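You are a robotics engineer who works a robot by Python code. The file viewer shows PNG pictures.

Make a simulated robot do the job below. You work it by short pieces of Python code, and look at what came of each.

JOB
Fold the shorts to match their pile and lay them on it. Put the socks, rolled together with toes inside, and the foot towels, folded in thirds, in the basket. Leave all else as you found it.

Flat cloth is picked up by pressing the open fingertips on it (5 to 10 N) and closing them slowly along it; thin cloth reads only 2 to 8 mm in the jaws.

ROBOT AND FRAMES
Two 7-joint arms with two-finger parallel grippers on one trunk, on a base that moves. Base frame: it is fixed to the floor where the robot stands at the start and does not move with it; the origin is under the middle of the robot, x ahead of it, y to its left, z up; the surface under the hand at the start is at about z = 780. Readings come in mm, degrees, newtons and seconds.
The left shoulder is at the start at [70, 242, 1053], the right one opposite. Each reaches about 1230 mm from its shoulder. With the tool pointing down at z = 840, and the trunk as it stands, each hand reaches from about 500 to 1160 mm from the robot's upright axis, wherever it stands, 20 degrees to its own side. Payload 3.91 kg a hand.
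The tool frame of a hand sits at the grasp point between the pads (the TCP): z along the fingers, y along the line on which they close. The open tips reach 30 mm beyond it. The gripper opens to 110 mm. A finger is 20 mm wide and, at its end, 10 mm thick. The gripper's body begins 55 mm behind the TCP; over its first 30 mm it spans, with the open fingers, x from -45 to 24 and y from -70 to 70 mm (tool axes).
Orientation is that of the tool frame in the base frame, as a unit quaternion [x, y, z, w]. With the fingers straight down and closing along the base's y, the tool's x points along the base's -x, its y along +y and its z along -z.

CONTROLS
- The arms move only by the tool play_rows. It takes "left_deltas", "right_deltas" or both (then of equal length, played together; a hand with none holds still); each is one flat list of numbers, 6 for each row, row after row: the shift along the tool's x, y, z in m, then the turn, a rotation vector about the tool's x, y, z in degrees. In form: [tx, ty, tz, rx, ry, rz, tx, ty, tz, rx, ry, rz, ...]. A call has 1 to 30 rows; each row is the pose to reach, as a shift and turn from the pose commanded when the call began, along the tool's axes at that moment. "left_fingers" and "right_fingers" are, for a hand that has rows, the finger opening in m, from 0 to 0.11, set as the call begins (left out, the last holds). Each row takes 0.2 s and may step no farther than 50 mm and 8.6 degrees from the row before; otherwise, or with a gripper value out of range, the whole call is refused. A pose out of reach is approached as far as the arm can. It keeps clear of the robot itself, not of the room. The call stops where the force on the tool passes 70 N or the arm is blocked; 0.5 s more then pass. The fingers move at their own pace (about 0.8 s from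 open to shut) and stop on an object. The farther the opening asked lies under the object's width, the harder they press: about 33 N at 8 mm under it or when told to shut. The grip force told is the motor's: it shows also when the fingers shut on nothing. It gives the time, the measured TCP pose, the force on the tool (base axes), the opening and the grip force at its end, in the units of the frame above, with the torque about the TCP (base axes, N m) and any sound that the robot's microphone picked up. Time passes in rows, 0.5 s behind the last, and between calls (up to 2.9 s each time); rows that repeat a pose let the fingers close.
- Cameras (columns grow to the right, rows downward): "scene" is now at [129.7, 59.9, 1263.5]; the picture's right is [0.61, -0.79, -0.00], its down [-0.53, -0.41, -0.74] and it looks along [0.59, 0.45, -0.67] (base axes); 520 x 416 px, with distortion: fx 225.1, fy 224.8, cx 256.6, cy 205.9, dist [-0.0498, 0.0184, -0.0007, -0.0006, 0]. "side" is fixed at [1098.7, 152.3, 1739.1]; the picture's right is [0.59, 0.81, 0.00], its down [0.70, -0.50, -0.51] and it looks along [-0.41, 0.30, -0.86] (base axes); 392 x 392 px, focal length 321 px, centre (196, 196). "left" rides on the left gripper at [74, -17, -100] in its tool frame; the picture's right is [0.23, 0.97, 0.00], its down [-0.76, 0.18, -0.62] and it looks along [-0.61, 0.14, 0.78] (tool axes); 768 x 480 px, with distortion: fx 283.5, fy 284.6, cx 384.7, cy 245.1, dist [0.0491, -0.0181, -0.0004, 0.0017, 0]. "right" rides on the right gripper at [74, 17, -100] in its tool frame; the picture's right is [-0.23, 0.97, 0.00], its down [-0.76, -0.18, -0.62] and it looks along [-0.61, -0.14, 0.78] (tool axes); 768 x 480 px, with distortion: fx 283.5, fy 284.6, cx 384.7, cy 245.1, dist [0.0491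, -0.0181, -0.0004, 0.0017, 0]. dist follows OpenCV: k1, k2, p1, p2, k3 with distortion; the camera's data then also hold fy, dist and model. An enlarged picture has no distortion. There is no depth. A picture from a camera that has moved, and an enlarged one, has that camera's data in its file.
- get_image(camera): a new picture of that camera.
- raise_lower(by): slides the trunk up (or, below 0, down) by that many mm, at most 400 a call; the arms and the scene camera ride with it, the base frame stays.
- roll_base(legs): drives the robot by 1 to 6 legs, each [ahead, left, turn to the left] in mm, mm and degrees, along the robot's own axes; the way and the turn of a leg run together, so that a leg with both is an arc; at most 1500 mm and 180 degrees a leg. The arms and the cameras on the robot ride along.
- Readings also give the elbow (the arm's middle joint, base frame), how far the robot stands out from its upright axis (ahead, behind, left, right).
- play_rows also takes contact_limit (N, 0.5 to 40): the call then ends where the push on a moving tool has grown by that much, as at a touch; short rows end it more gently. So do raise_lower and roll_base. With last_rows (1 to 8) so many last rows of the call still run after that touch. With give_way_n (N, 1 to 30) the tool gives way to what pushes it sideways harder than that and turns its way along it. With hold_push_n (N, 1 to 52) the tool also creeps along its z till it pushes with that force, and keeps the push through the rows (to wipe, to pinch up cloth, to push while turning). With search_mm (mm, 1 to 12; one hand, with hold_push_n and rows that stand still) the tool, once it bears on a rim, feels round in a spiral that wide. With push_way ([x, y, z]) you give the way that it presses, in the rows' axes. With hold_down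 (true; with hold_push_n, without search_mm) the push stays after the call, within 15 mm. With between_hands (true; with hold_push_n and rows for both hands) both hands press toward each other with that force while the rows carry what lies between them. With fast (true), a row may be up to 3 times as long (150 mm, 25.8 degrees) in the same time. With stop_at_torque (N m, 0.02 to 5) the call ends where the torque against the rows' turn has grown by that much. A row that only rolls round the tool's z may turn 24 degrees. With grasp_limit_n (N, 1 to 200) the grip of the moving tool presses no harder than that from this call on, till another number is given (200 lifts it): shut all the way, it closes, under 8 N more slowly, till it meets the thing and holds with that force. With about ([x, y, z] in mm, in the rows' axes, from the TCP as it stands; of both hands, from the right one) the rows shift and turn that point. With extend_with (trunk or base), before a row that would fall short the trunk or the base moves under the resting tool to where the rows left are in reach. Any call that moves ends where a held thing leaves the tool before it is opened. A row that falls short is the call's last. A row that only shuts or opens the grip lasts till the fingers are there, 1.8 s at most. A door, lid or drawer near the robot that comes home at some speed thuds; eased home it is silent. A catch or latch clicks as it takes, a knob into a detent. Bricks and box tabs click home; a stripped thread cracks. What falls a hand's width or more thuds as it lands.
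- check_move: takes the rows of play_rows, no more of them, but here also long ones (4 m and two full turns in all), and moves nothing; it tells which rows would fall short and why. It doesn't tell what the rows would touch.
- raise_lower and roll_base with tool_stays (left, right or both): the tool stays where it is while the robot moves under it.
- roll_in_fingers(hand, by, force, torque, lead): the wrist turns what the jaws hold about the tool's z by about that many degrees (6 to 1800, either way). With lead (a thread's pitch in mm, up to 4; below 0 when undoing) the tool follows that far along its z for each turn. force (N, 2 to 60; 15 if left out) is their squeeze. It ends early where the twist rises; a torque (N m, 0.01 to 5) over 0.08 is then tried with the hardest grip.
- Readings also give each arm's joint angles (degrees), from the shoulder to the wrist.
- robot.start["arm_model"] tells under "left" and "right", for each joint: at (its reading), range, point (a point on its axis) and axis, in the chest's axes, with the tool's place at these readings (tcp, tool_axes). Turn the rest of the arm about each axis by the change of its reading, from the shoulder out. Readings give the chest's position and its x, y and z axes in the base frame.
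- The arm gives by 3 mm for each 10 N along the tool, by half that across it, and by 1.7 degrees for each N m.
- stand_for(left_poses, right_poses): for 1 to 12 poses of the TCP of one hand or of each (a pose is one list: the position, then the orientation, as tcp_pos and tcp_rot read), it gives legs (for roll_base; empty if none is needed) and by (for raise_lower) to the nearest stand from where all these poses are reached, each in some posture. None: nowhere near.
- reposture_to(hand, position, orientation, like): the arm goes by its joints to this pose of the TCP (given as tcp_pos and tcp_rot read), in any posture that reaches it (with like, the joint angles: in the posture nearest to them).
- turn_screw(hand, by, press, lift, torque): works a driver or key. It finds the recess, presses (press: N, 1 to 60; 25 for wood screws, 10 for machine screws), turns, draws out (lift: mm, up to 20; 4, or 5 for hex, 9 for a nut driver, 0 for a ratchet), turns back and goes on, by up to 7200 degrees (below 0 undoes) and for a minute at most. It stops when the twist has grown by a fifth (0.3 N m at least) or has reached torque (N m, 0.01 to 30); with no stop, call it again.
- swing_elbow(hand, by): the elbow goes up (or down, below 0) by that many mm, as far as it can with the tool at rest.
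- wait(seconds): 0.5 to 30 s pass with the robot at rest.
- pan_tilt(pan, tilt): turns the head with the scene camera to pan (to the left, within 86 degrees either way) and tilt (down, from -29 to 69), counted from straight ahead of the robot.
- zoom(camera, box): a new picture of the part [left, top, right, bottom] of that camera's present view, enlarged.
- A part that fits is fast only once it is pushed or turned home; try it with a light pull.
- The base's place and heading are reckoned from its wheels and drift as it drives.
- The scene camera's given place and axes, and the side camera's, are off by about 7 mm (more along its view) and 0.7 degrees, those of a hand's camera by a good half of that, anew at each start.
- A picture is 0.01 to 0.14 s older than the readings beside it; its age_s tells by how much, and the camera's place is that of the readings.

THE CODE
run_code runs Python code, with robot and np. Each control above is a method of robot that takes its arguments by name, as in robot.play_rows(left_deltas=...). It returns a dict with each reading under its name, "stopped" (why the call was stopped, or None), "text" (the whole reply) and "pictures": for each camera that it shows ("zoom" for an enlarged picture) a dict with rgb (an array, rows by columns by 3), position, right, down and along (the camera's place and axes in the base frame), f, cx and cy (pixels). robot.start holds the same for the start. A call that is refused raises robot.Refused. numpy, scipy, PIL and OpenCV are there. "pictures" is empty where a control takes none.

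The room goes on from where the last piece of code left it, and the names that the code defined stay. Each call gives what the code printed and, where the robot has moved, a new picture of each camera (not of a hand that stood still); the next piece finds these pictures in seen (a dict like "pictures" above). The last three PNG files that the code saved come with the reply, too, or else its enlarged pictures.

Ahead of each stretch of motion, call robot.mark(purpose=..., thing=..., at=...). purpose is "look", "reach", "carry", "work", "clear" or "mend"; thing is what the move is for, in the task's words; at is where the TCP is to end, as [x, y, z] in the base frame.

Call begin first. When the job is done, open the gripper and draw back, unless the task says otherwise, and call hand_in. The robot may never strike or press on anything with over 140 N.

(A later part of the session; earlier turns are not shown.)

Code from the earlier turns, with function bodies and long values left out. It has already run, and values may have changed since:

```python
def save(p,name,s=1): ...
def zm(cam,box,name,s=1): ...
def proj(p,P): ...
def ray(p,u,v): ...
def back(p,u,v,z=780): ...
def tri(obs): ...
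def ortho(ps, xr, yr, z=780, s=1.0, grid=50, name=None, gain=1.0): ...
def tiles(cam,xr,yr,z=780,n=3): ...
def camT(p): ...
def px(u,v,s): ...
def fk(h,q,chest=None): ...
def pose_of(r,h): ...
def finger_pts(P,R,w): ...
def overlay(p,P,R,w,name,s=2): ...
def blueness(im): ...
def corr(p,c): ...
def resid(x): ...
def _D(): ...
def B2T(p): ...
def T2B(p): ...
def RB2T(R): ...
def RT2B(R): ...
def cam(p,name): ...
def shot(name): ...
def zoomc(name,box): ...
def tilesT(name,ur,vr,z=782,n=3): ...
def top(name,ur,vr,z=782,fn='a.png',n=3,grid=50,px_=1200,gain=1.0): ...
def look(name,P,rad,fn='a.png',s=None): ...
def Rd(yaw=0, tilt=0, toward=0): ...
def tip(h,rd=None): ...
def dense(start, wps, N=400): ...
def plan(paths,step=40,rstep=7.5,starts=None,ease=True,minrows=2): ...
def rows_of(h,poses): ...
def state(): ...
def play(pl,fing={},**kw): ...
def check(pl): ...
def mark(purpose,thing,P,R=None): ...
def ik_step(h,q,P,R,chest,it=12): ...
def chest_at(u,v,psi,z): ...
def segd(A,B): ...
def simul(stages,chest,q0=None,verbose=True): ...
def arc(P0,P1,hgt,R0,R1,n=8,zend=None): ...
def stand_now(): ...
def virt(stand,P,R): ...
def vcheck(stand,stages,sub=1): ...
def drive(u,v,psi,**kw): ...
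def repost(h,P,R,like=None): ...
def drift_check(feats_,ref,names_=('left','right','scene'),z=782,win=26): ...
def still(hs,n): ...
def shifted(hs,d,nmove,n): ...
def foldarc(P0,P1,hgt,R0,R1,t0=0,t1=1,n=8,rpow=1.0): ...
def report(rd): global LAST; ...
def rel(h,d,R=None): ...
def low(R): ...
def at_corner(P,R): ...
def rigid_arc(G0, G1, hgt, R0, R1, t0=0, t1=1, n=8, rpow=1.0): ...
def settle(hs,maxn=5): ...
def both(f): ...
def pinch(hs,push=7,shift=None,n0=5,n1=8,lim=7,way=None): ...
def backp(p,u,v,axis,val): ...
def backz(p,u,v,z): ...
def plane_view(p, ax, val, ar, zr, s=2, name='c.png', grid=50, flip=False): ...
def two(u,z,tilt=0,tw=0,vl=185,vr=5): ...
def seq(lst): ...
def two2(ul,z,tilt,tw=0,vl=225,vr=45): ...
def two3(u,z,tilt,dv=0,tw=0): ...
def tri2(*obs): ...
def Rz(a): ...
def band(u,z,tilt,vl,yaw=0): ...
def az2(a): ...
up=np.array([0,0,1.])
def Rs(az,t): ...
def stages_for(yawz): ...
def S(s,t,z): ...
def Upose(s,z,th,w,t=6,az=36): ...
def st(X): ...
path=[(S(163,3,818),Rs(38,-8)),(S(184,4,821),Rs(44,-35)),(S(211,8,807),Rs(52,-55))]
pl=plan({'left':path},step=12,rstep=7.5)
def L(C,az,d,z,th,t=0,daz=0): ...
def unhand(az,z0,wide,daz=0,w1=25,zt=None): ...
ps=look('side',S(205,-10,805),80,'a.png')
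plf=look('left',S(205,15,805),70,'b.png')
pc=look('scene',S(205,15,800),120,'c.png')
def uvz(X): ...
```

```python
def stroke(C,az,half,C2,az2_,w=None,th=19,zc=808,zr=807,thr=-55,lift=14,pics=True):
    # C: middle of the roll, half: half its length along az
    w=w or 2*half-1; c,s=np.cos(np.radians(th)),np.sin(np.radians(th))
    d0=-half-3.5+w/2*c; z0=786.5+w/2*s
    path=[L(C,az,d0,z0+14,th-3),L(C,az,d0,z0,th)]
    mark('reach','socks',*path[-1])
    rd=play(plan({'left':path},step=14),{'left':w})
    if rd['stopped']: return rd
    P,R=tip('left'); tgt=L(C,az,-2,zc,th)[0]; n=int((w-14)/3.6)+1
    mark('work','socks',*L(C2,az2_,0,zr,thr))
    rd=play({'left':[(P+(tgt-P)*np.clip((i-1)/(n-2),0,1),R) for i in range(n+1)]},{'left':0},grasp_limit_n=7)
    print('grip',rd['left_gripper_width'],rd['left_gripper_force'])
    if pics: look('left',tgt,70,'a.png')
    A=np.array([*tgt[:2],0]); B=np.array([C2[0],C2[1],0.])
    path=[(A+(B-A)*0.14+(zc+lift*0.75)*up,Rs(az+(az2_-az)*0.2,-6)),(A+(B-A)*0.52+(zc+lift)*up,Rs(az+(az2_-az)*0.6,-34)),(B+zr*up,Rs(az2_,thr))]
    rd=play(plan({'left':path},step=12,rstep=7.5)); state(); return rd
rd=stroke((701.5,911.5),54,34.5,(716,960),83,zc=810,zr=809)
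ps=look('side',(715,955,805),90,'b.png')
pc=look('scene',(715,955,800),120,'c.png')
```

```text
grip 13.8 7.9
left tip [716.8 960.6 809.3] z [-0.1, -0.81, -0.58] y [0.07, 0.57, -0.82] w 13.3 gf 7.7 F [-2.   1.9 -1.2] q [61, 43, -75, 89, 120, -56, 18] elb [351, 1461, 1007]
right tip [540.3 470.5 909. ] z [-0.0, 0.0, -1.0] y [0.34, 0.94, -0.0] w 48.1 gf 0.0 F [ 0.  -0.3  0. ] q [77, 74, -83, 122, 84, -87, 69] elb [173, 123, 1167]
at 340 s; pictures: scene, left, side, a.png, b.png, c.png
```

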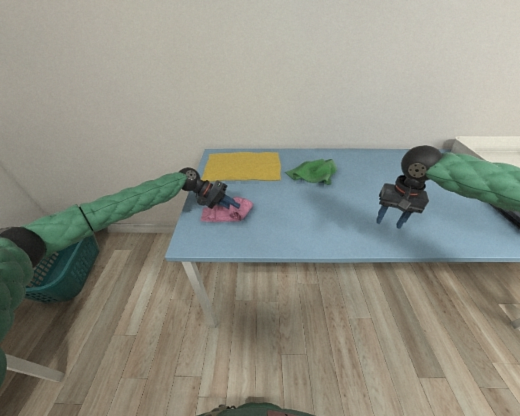

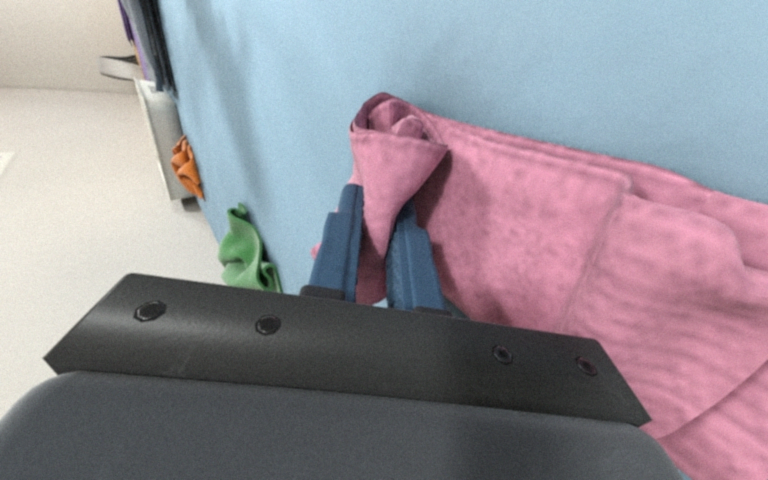

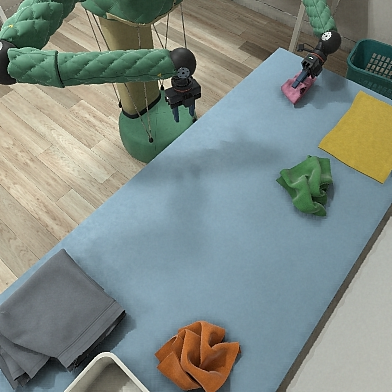

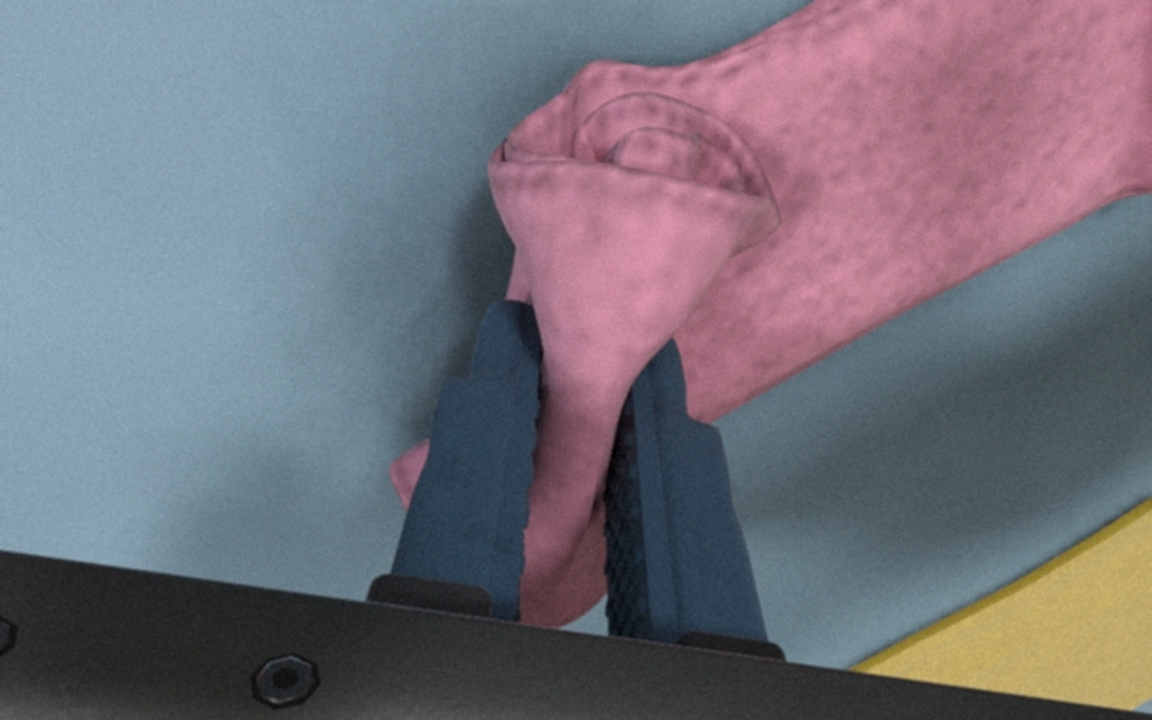

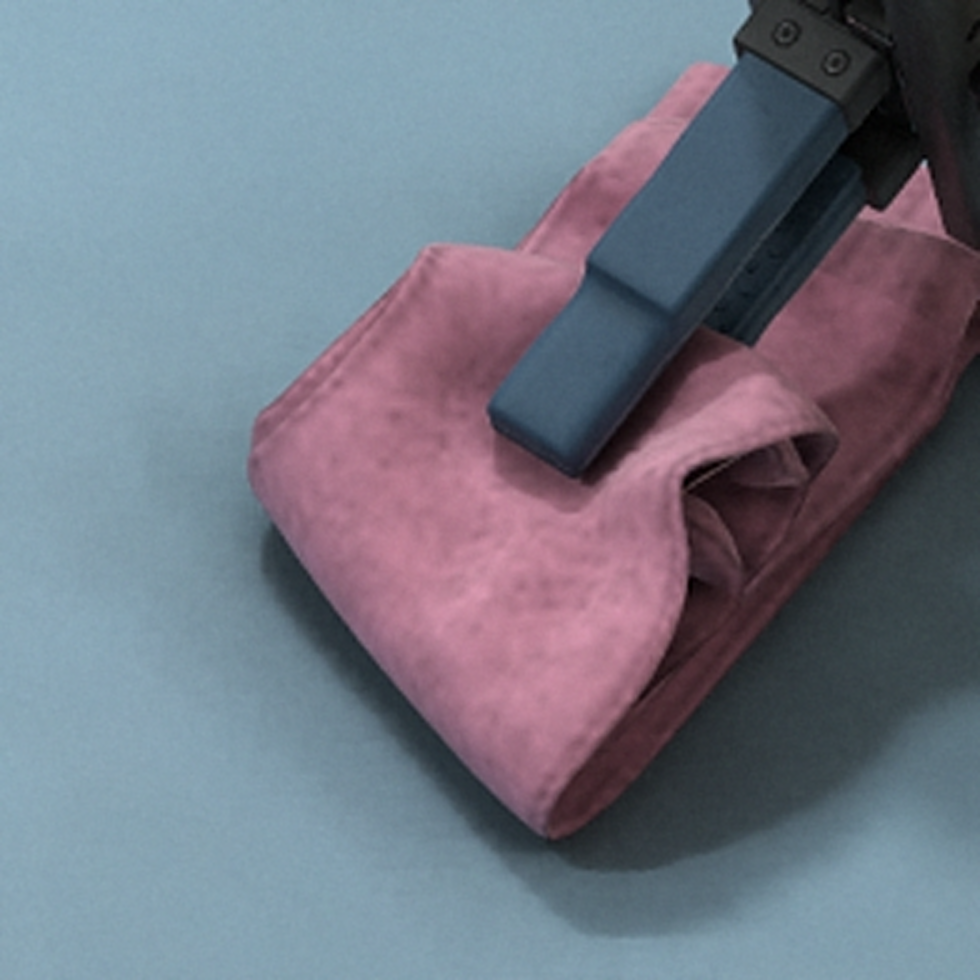

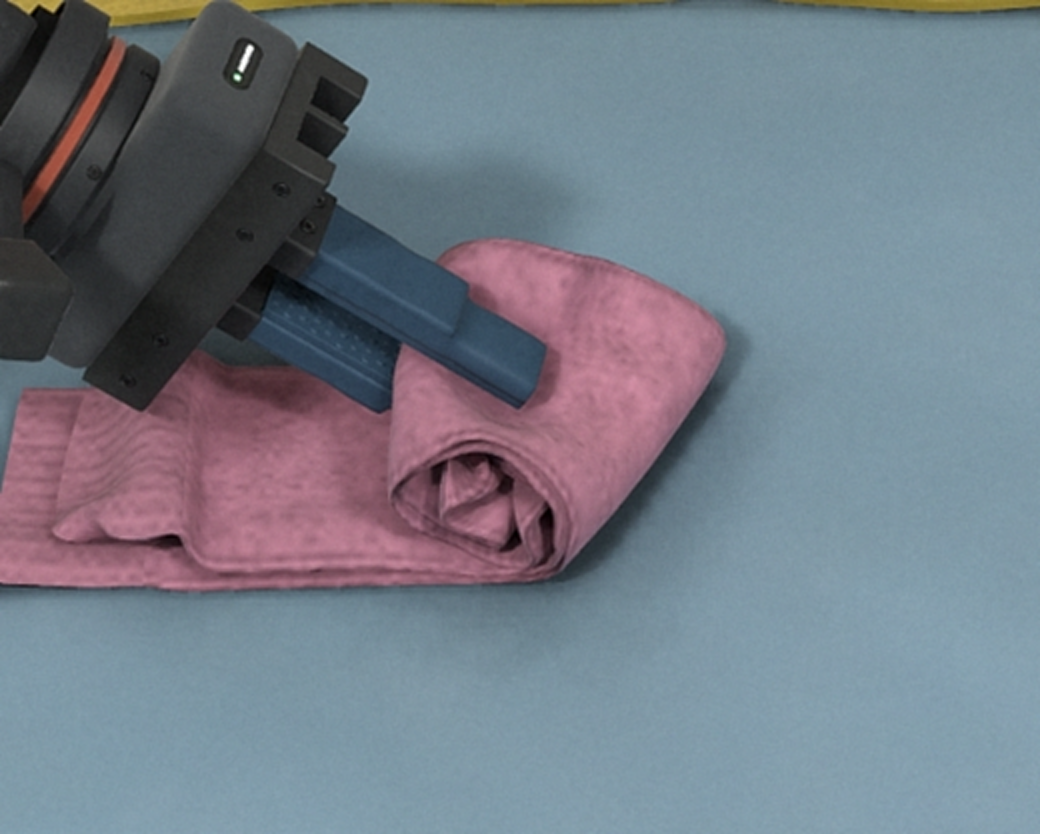

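```python
rd=unhand(83,810,76,daz=2,w1=28,zt=820); state()
plf=look('left',(715,960,805),80,'a.png')
ps=look('side',(715,955,805),90,'b.png')
pc=look('scene',(715,975,800),120,'c.png')
```

```text
left tip [717.6 964.2 820.3] z [0.01, 0.08, -1.0] y [0.09, 0.99, 0.08] w 76.3 gf 0.1 F [ 0.3 -0.2 -0.1] q [86, 31, -101, 95, 82, -81, 60] elb [459, 1371, 1160]
right tip [540.3 470.6 908.9] z [-0.0, 0.0, -1.0] y [0.34, 0.94, -0.0] w 48.1 gf 0.0 F [-0.1 -0.1  0.2] q [77, 74, -83, 122, 84, -87, 69] elb [174, 123, 1167]
at 342 s; pictures: scene, left, side, a.png, b.png, c.png
```

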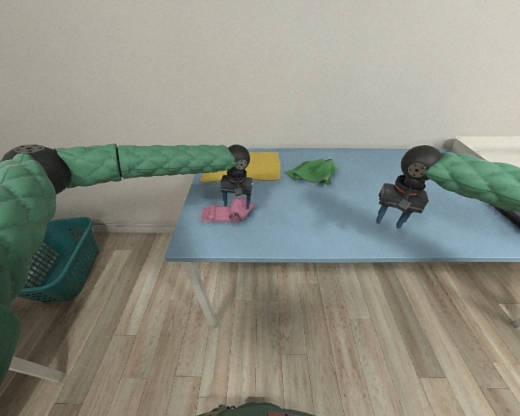

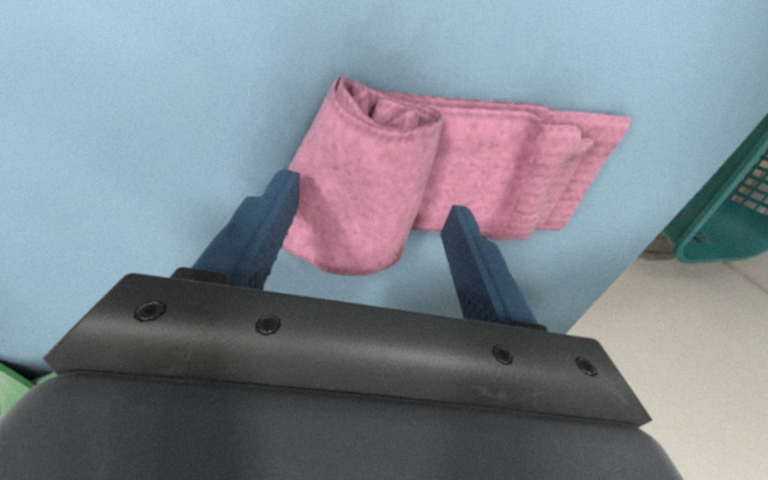

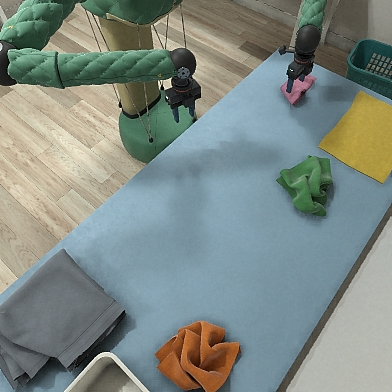

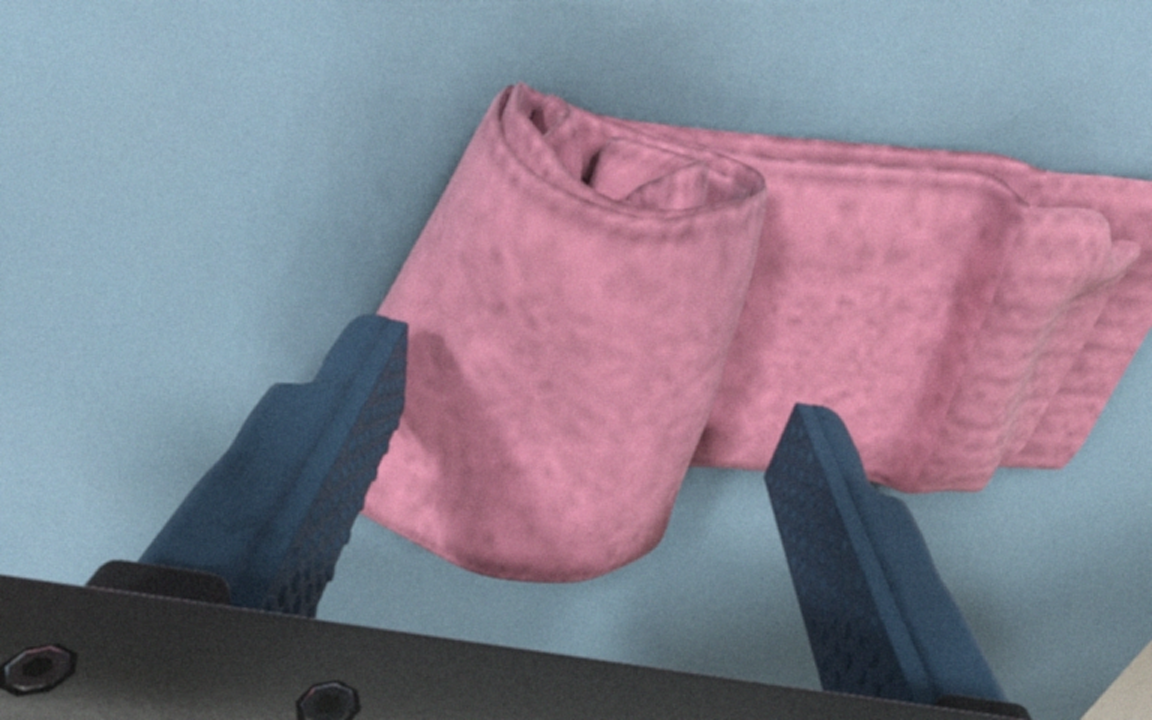

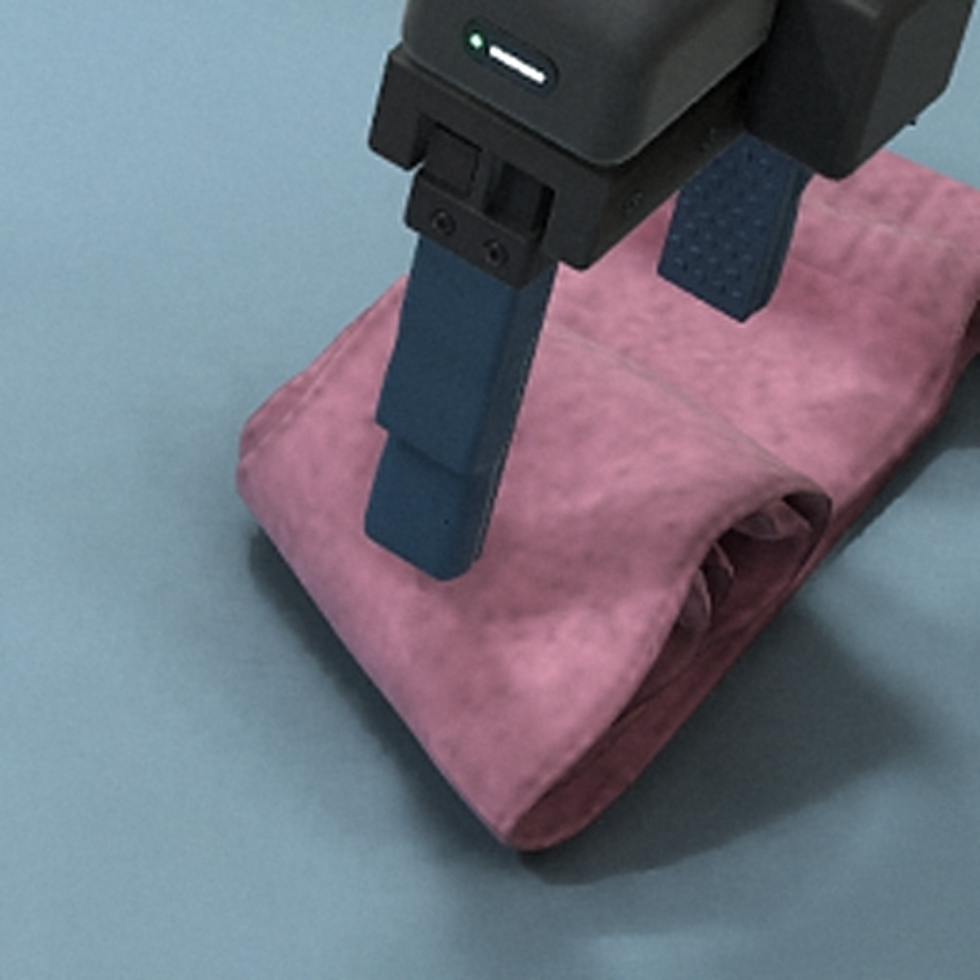

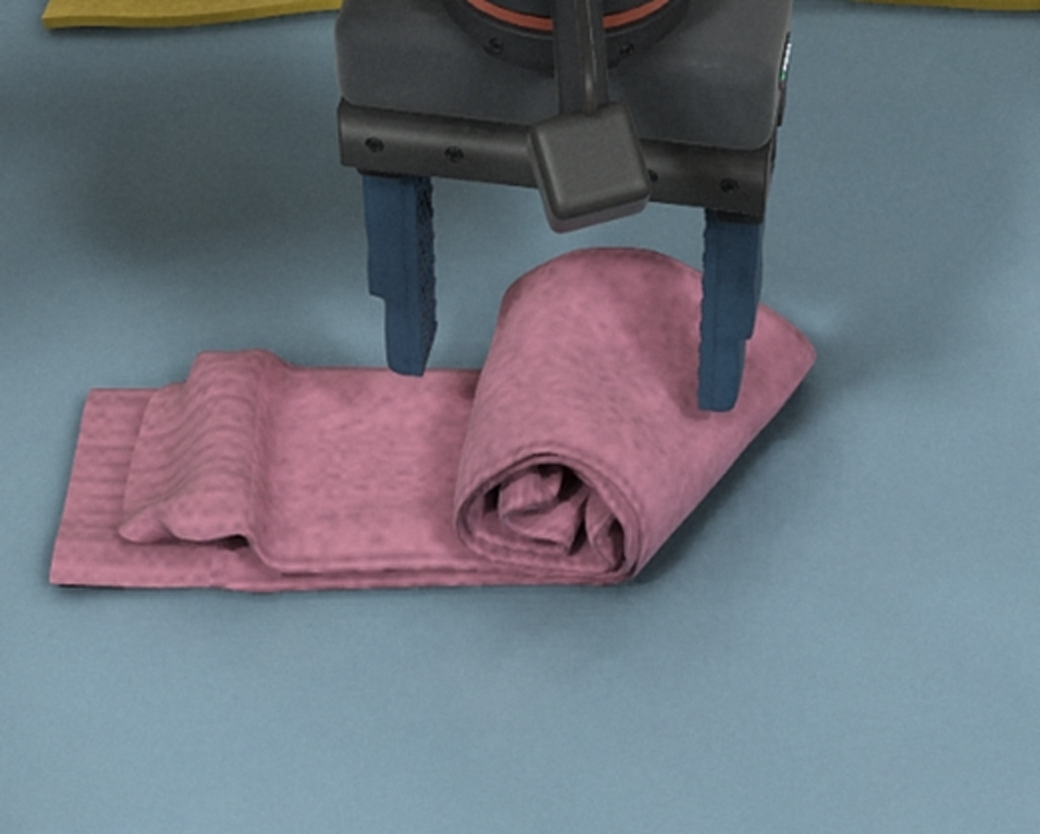

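```python
for nm,obs in dict(backIn=((plf,508,88),(pc,640,540)),frontIn=((plf,765,182),(pc,455,522)),backOut=((ps,505,835),(pc,815,352)),frontOut=((ps,831,503),(plf,665,535)),topOut=((pc,612,248),(plf,550,581)),topIn=((plf,640,215),(pc,548,450))).items():
    X,r=tri2(*obs); print(nm,uvz(X),r)
print(uvz(backz(pc,52,582,785)),uvz(backz(pc,90,390,785)))
```

```text
backIn u 666 v 941 z 802 [1.7 1.7]
frontIn u 676 v 992 z 799 [0.9 0.9]
backOut u 755 v 895 z 792 [1.4 1.4]
frontOut u 762 v 988 z 809 [1. 1.]
topOut u 790 v 958 z 800 [2.2 2.2]
topIn u 677 v 965 z 826 [1. 1.]
u 666 v 1104 z 785 u 744 v 1108 z 785
at 342 s; pictures: none, as the robot has not moved
```

```python
rd=stroke((714.5,953.5),79,36.5,(713,1006),93,w=76,th=18,zc=810,zr=811,thr=-57)
look('scene',(713,1010,800),120,'b.png')
if not rd['stopped']:
    rd=unhand(93,812,80,daz=0,w1=32,zt=824); state()
    pc=look('scene',(713,1010,800),120,'c.png'); plf=look('left',(713,1005,805),80,'a.png')
```

```text
grip 13.7 7.7
left tip [ 713.2 1006.3  811.1] z [0.05, -0.84, -0.54] y [-0.03, 0.54, -0.84] w 13.0 gf 5.6 F [-1.2  1.3 -1.6] q [58, 49, -74, 94, 120, -48, 22] elb [309, 1502, 1010]
right tip [540.2 470.6 909. ] z [-0.0, 0.0, -1.0] y [0.34, 0.94, -0.0] w 48.1 gf 0.0 F [-0.3 -0.2 -0.1] q [77, 74, -83, 122, 84, -86, 69] elb [173, 123, 1167]
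left tip [ 713.2 1010.2  824.6] z [-0.01, 0.07, -1.0] y [-0.05, 1.0, 0.07] w 79.6 gf 0.0 F [-0.5 -0.2  0.5] q [86, 36, -100, 97, 83, -81, 64] elb [438, 1407, 1161]
right tip [540.5 470.6 908.8] z [-0.0, 0.0, -1.0] y [0.34, 0.94, -0.0] w 48.1 gf 0.1 F [-0.2 -0.3 -0.4] q [77, 74, -83, 122, 84, -87, 69] elb [174, 123, 1166]
at 358 s; pictures: scene, left, side, b.png, c.png, a.png
```

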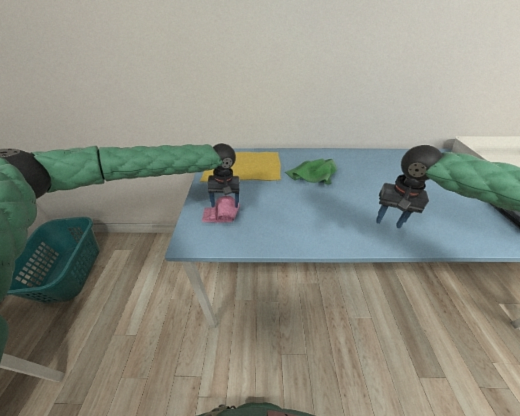

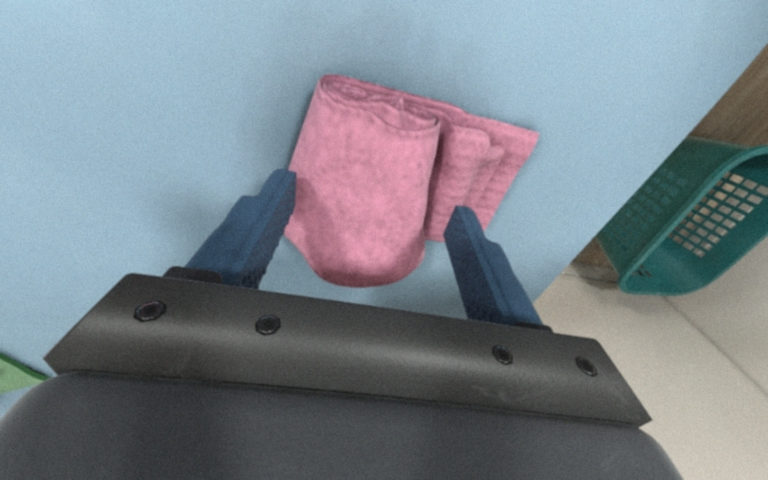

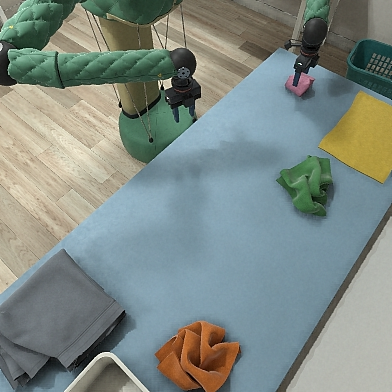

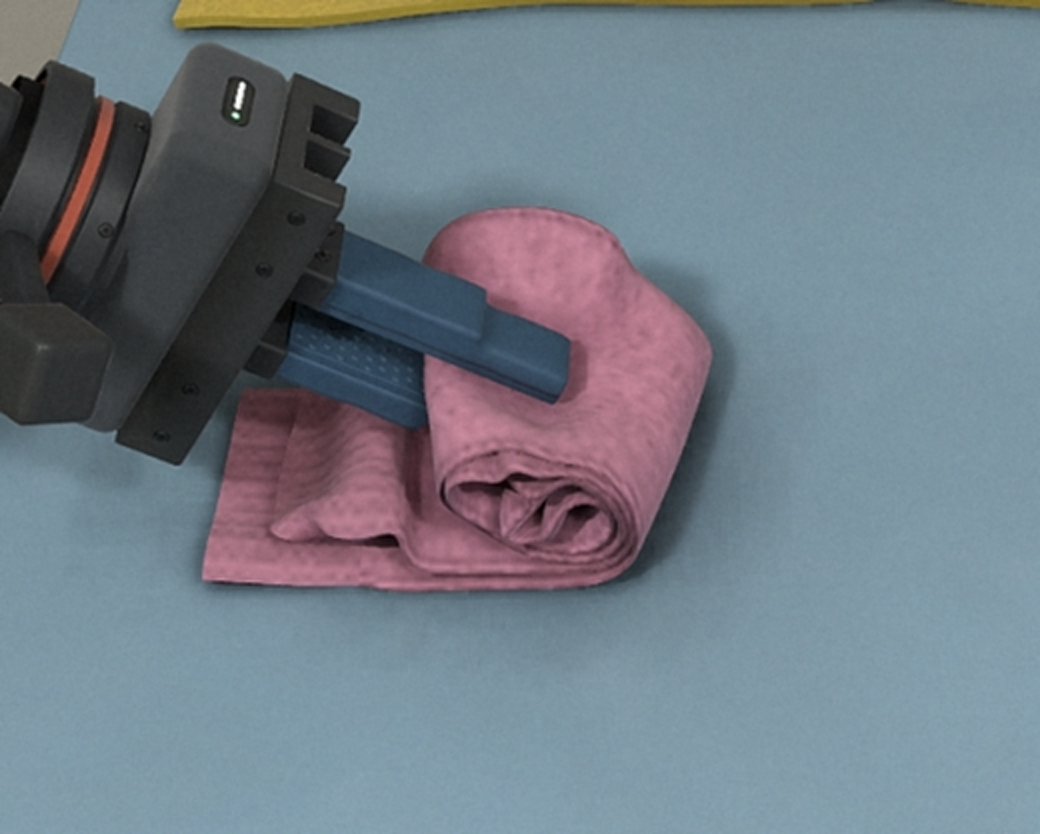

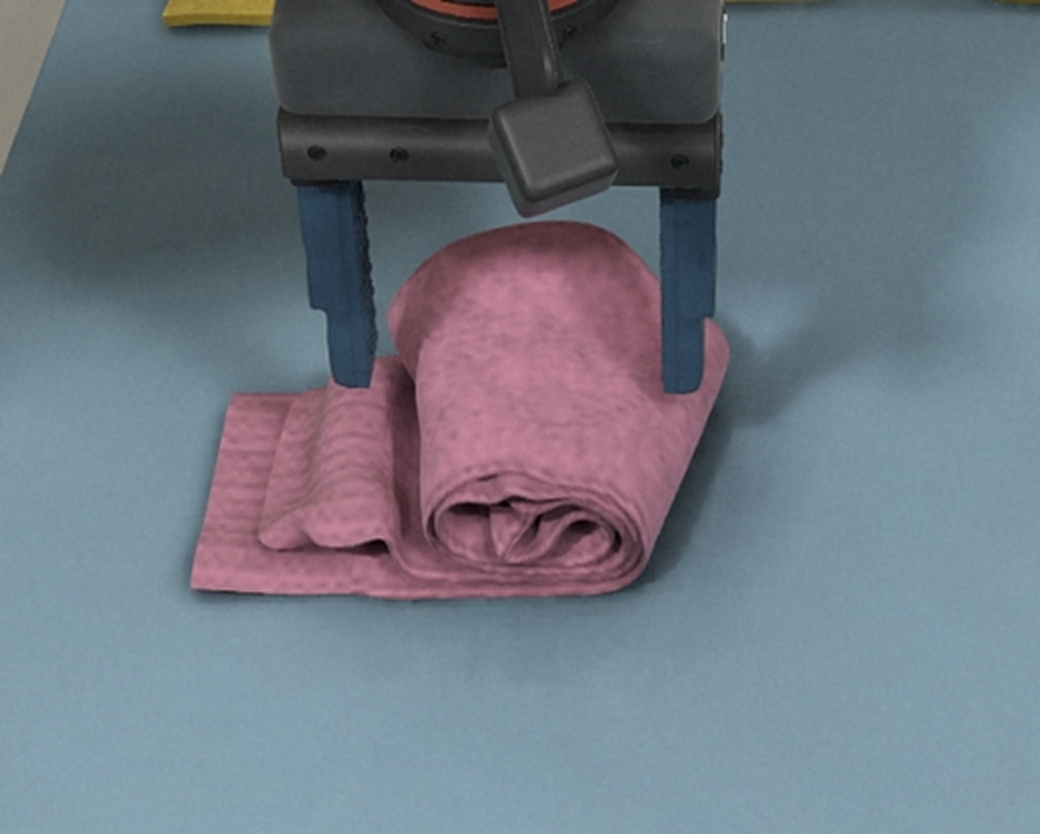

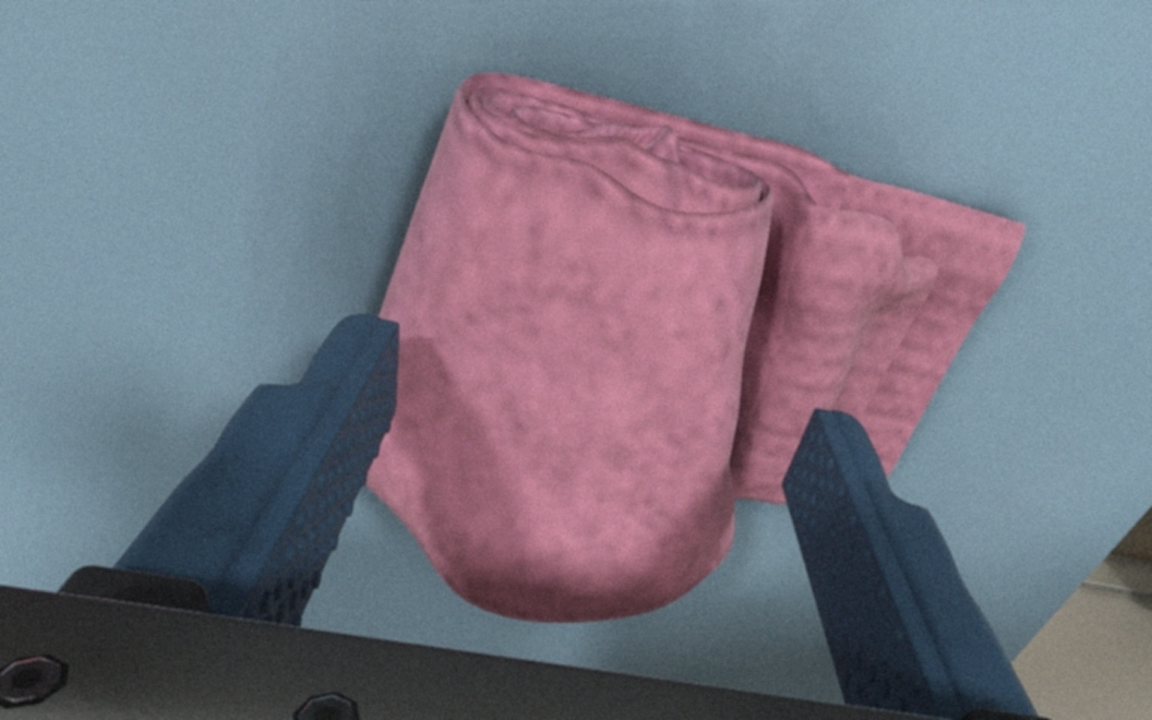

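```python
for nm,obs in dict(backIn=((plf,455,95),(pc,652,545)),frontIn=((plf,772,195),(pc,422,525)),backOut=((plf,367,485),(pc,730,355)),frontOut=((plf,735,525),(pc,388,315))).items():
    X,r=tri2(*obs); print(nm,uvz(X),r)
rd=stroke((714,1004.5),90,37.5,(710,1060),94,w=77,th=21,zc=812,zr=814,thr=-58)
look('scene',(713,1050,800),120,'b.png')
if not rd['stopped']:
    rd=unhand(94,815,82,daz=0,w1=34,zt=827); state()
    pc=look('scene',(713,1050,800),120,'c.png'); plf=look('left',(711,1055,805),80,'a.png')
```

```text
backIn u 672 v 971 z 793 [0.8 0.8]
frontIn u 671 v 1034 z 802 [0.6 0.6]
backOut u 796 v 958 z 754 [2.6 2.6]
frontOut u 743 v 1052 z 815 [0. 0.]
grip 18.4 6.8
left tip [ 710.7 1061.2  814.9] z [0.06, -0.85, -0.53] y [-0.04, 0.53, -0.85] w 18.0 gf 5.4 F [-1.6  1.6 -1.3] q [58, 53, -74, 94, 125, -50, 17] elb [285, 1529, 1025]
right tip [540.2 471.  909.3] z [-0.0, 0.0, -1.0] y [0.34, 0.94, -0.0] w 48.1 gf 0.0 F [ 0.1  0.1 -0.3] q [77, 74, -83, 122, 84, -87, 69] elb [173, 123, 1166]
left tip [ 710.6 1065.2  827.3] z [-0.01, 0.07, -1.0] y [-0.07, 0.99, 0.07] w 81.6 gf 0.1 F [ 0.   0.1 -0.4] q [86, 40, -101, 98, 83, -81, 62] elb [412, 1444, 1166]
right tip [540.5 470.5 908.9] z [-0.0, 0.0, -1.0] y [0.34, 0.94, 0.0] w 48.1 gf 0.1 F [-0.1 -0.3 -0.2] q [77, 74, -83, 122, 84, -87, 69] elb [174, 123, 1166]
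at 374 s; pictures: scene, left, side, b.png, c.png, a.png
```

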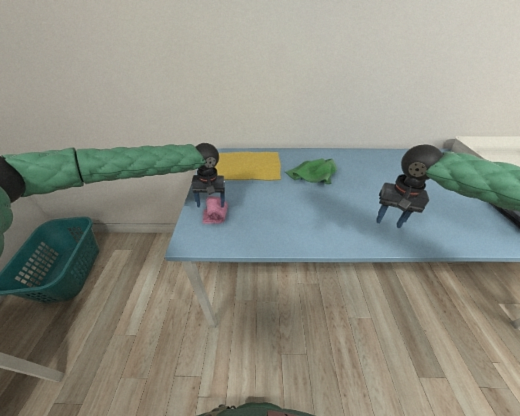

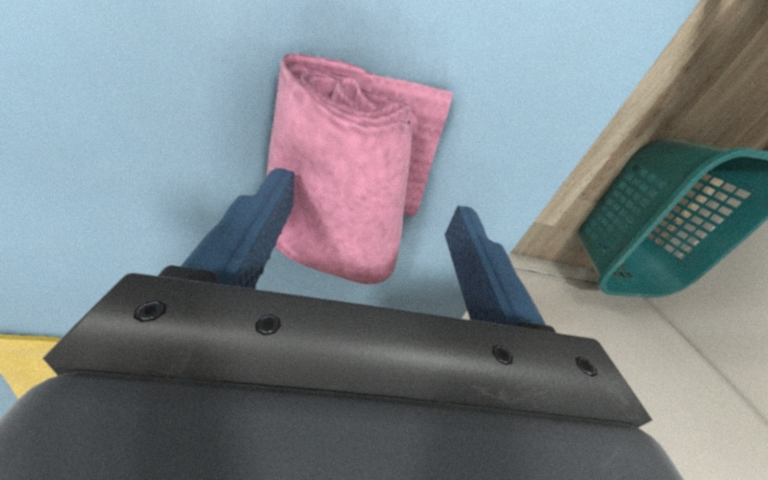

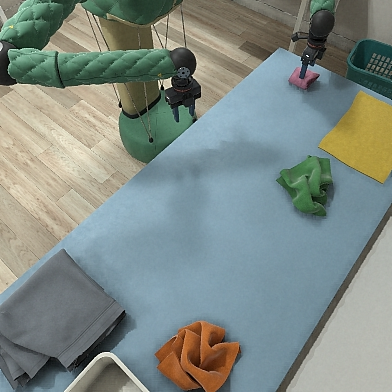

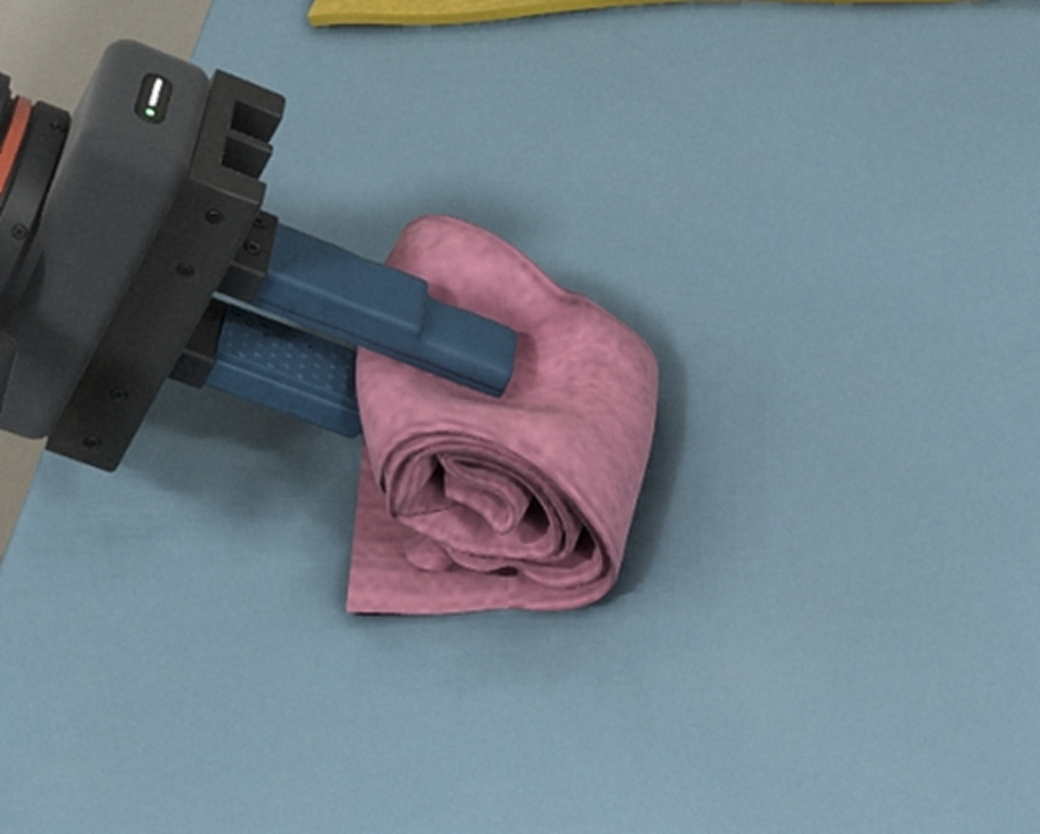

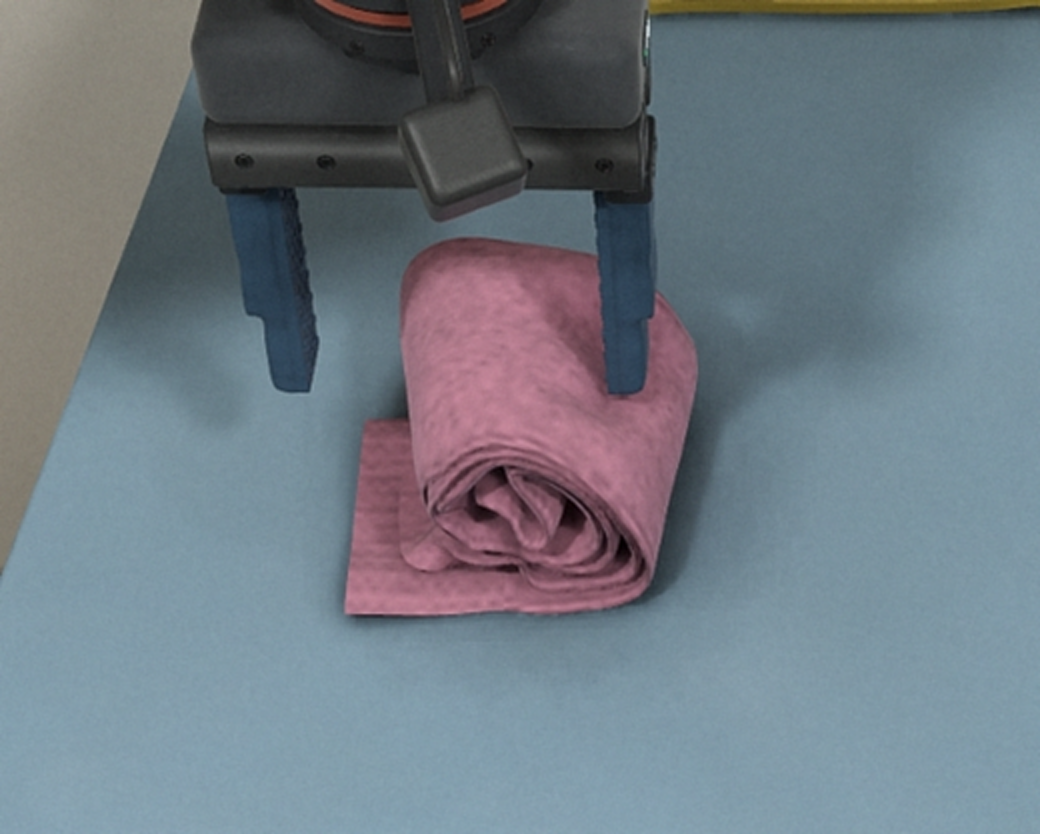

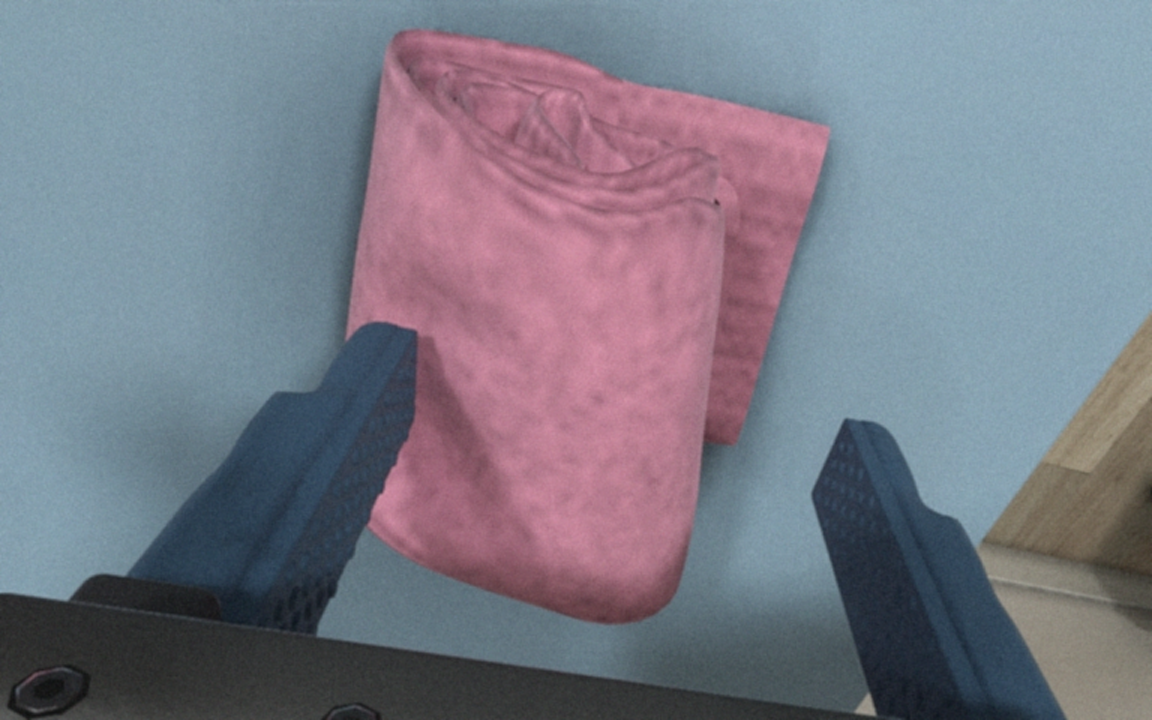

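```python
for nm,obs in dict(backIn=((plf,388,50),(pc,655,575)),frontIn=((plf,720,205),(pc,424,490)),cuffIn=((plf,830,128),(pc,346,613)),backOut=((plf,370,522),(pc,696,350)),frontOut=((plf,682,590),(pc,402,285))).items():
    X,r=tri2(*obs); print(nm,uvz(X),r)
rd=stroke((711,1044.5),93,37.5,(705,1104),95,w=77,th=22,zc=813,zr=816,thr=-58)
look('scene',(708,1090,800),120,'b.png')
if not rd['stopped']:
    rd=unhand(95,816,86,daz=0,w1=38,zt=829); state()
    pc=look('scene',(708,1090,800),120,'c.png'); plf=look('left',(707,1095,805),80,'a.png')
```

```text
backIn u 668 v 1009 z 786 [0.4 0.4]
frontIn u 670 v 1071 z 818 [0.6 0.6]
cuffIn u 657 v 1096 z 782 [0.8 0.8]
backOut u 801 v 1012 z 759 [6.3 6.3]
frontOut u 773 v 1099 z 804 [1.9 1.9]
grip 20.6 4.1
left tip [ 705.5 1103.8  816. ] z [0.08, -0.85, -0.53] y [-0.05, 0.52, -0.85] w 17.8 gf 7.3 F [-1.5  2.1 -1.8] q [58, 56, -74, 94, 128, -50, 14] elb [263, 1549, 1035]
right tip [540.1 471.1 909.3] z [-0.0, 0.0, -1.0] y [0.34, 0.94, -0.0] w 48.1 gf 0.1 F [ 0.  -0.2 -0.1] q [77, 74, -83, 122, 84, -87, 69] elb [173, 123, 1166]
left tip [ 704.7 1108.3  829.4] z [-0.01, 0.07, -1.0] y [-0.09, 0.99, 0.07] w 86.0 gf 0.0 F [-0.2  0.1  0.1] q [85, 44, -100, 99, 82, -81, 61] elb [388, 1473, 1164]
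right tip [540.1 471.3 909.6] z [-0.0, 0.0, -1.0] y [0.34, 0.94, -0.0] w 48.1 gf 0.1 F [-0.2 -0.3 -0.2] q [77, 74, -83, 122, 84, -87, 69] elb [173, 123, 1167]
at 390 s; pictures: scene, left, side, b.png, c.png, a.png
```

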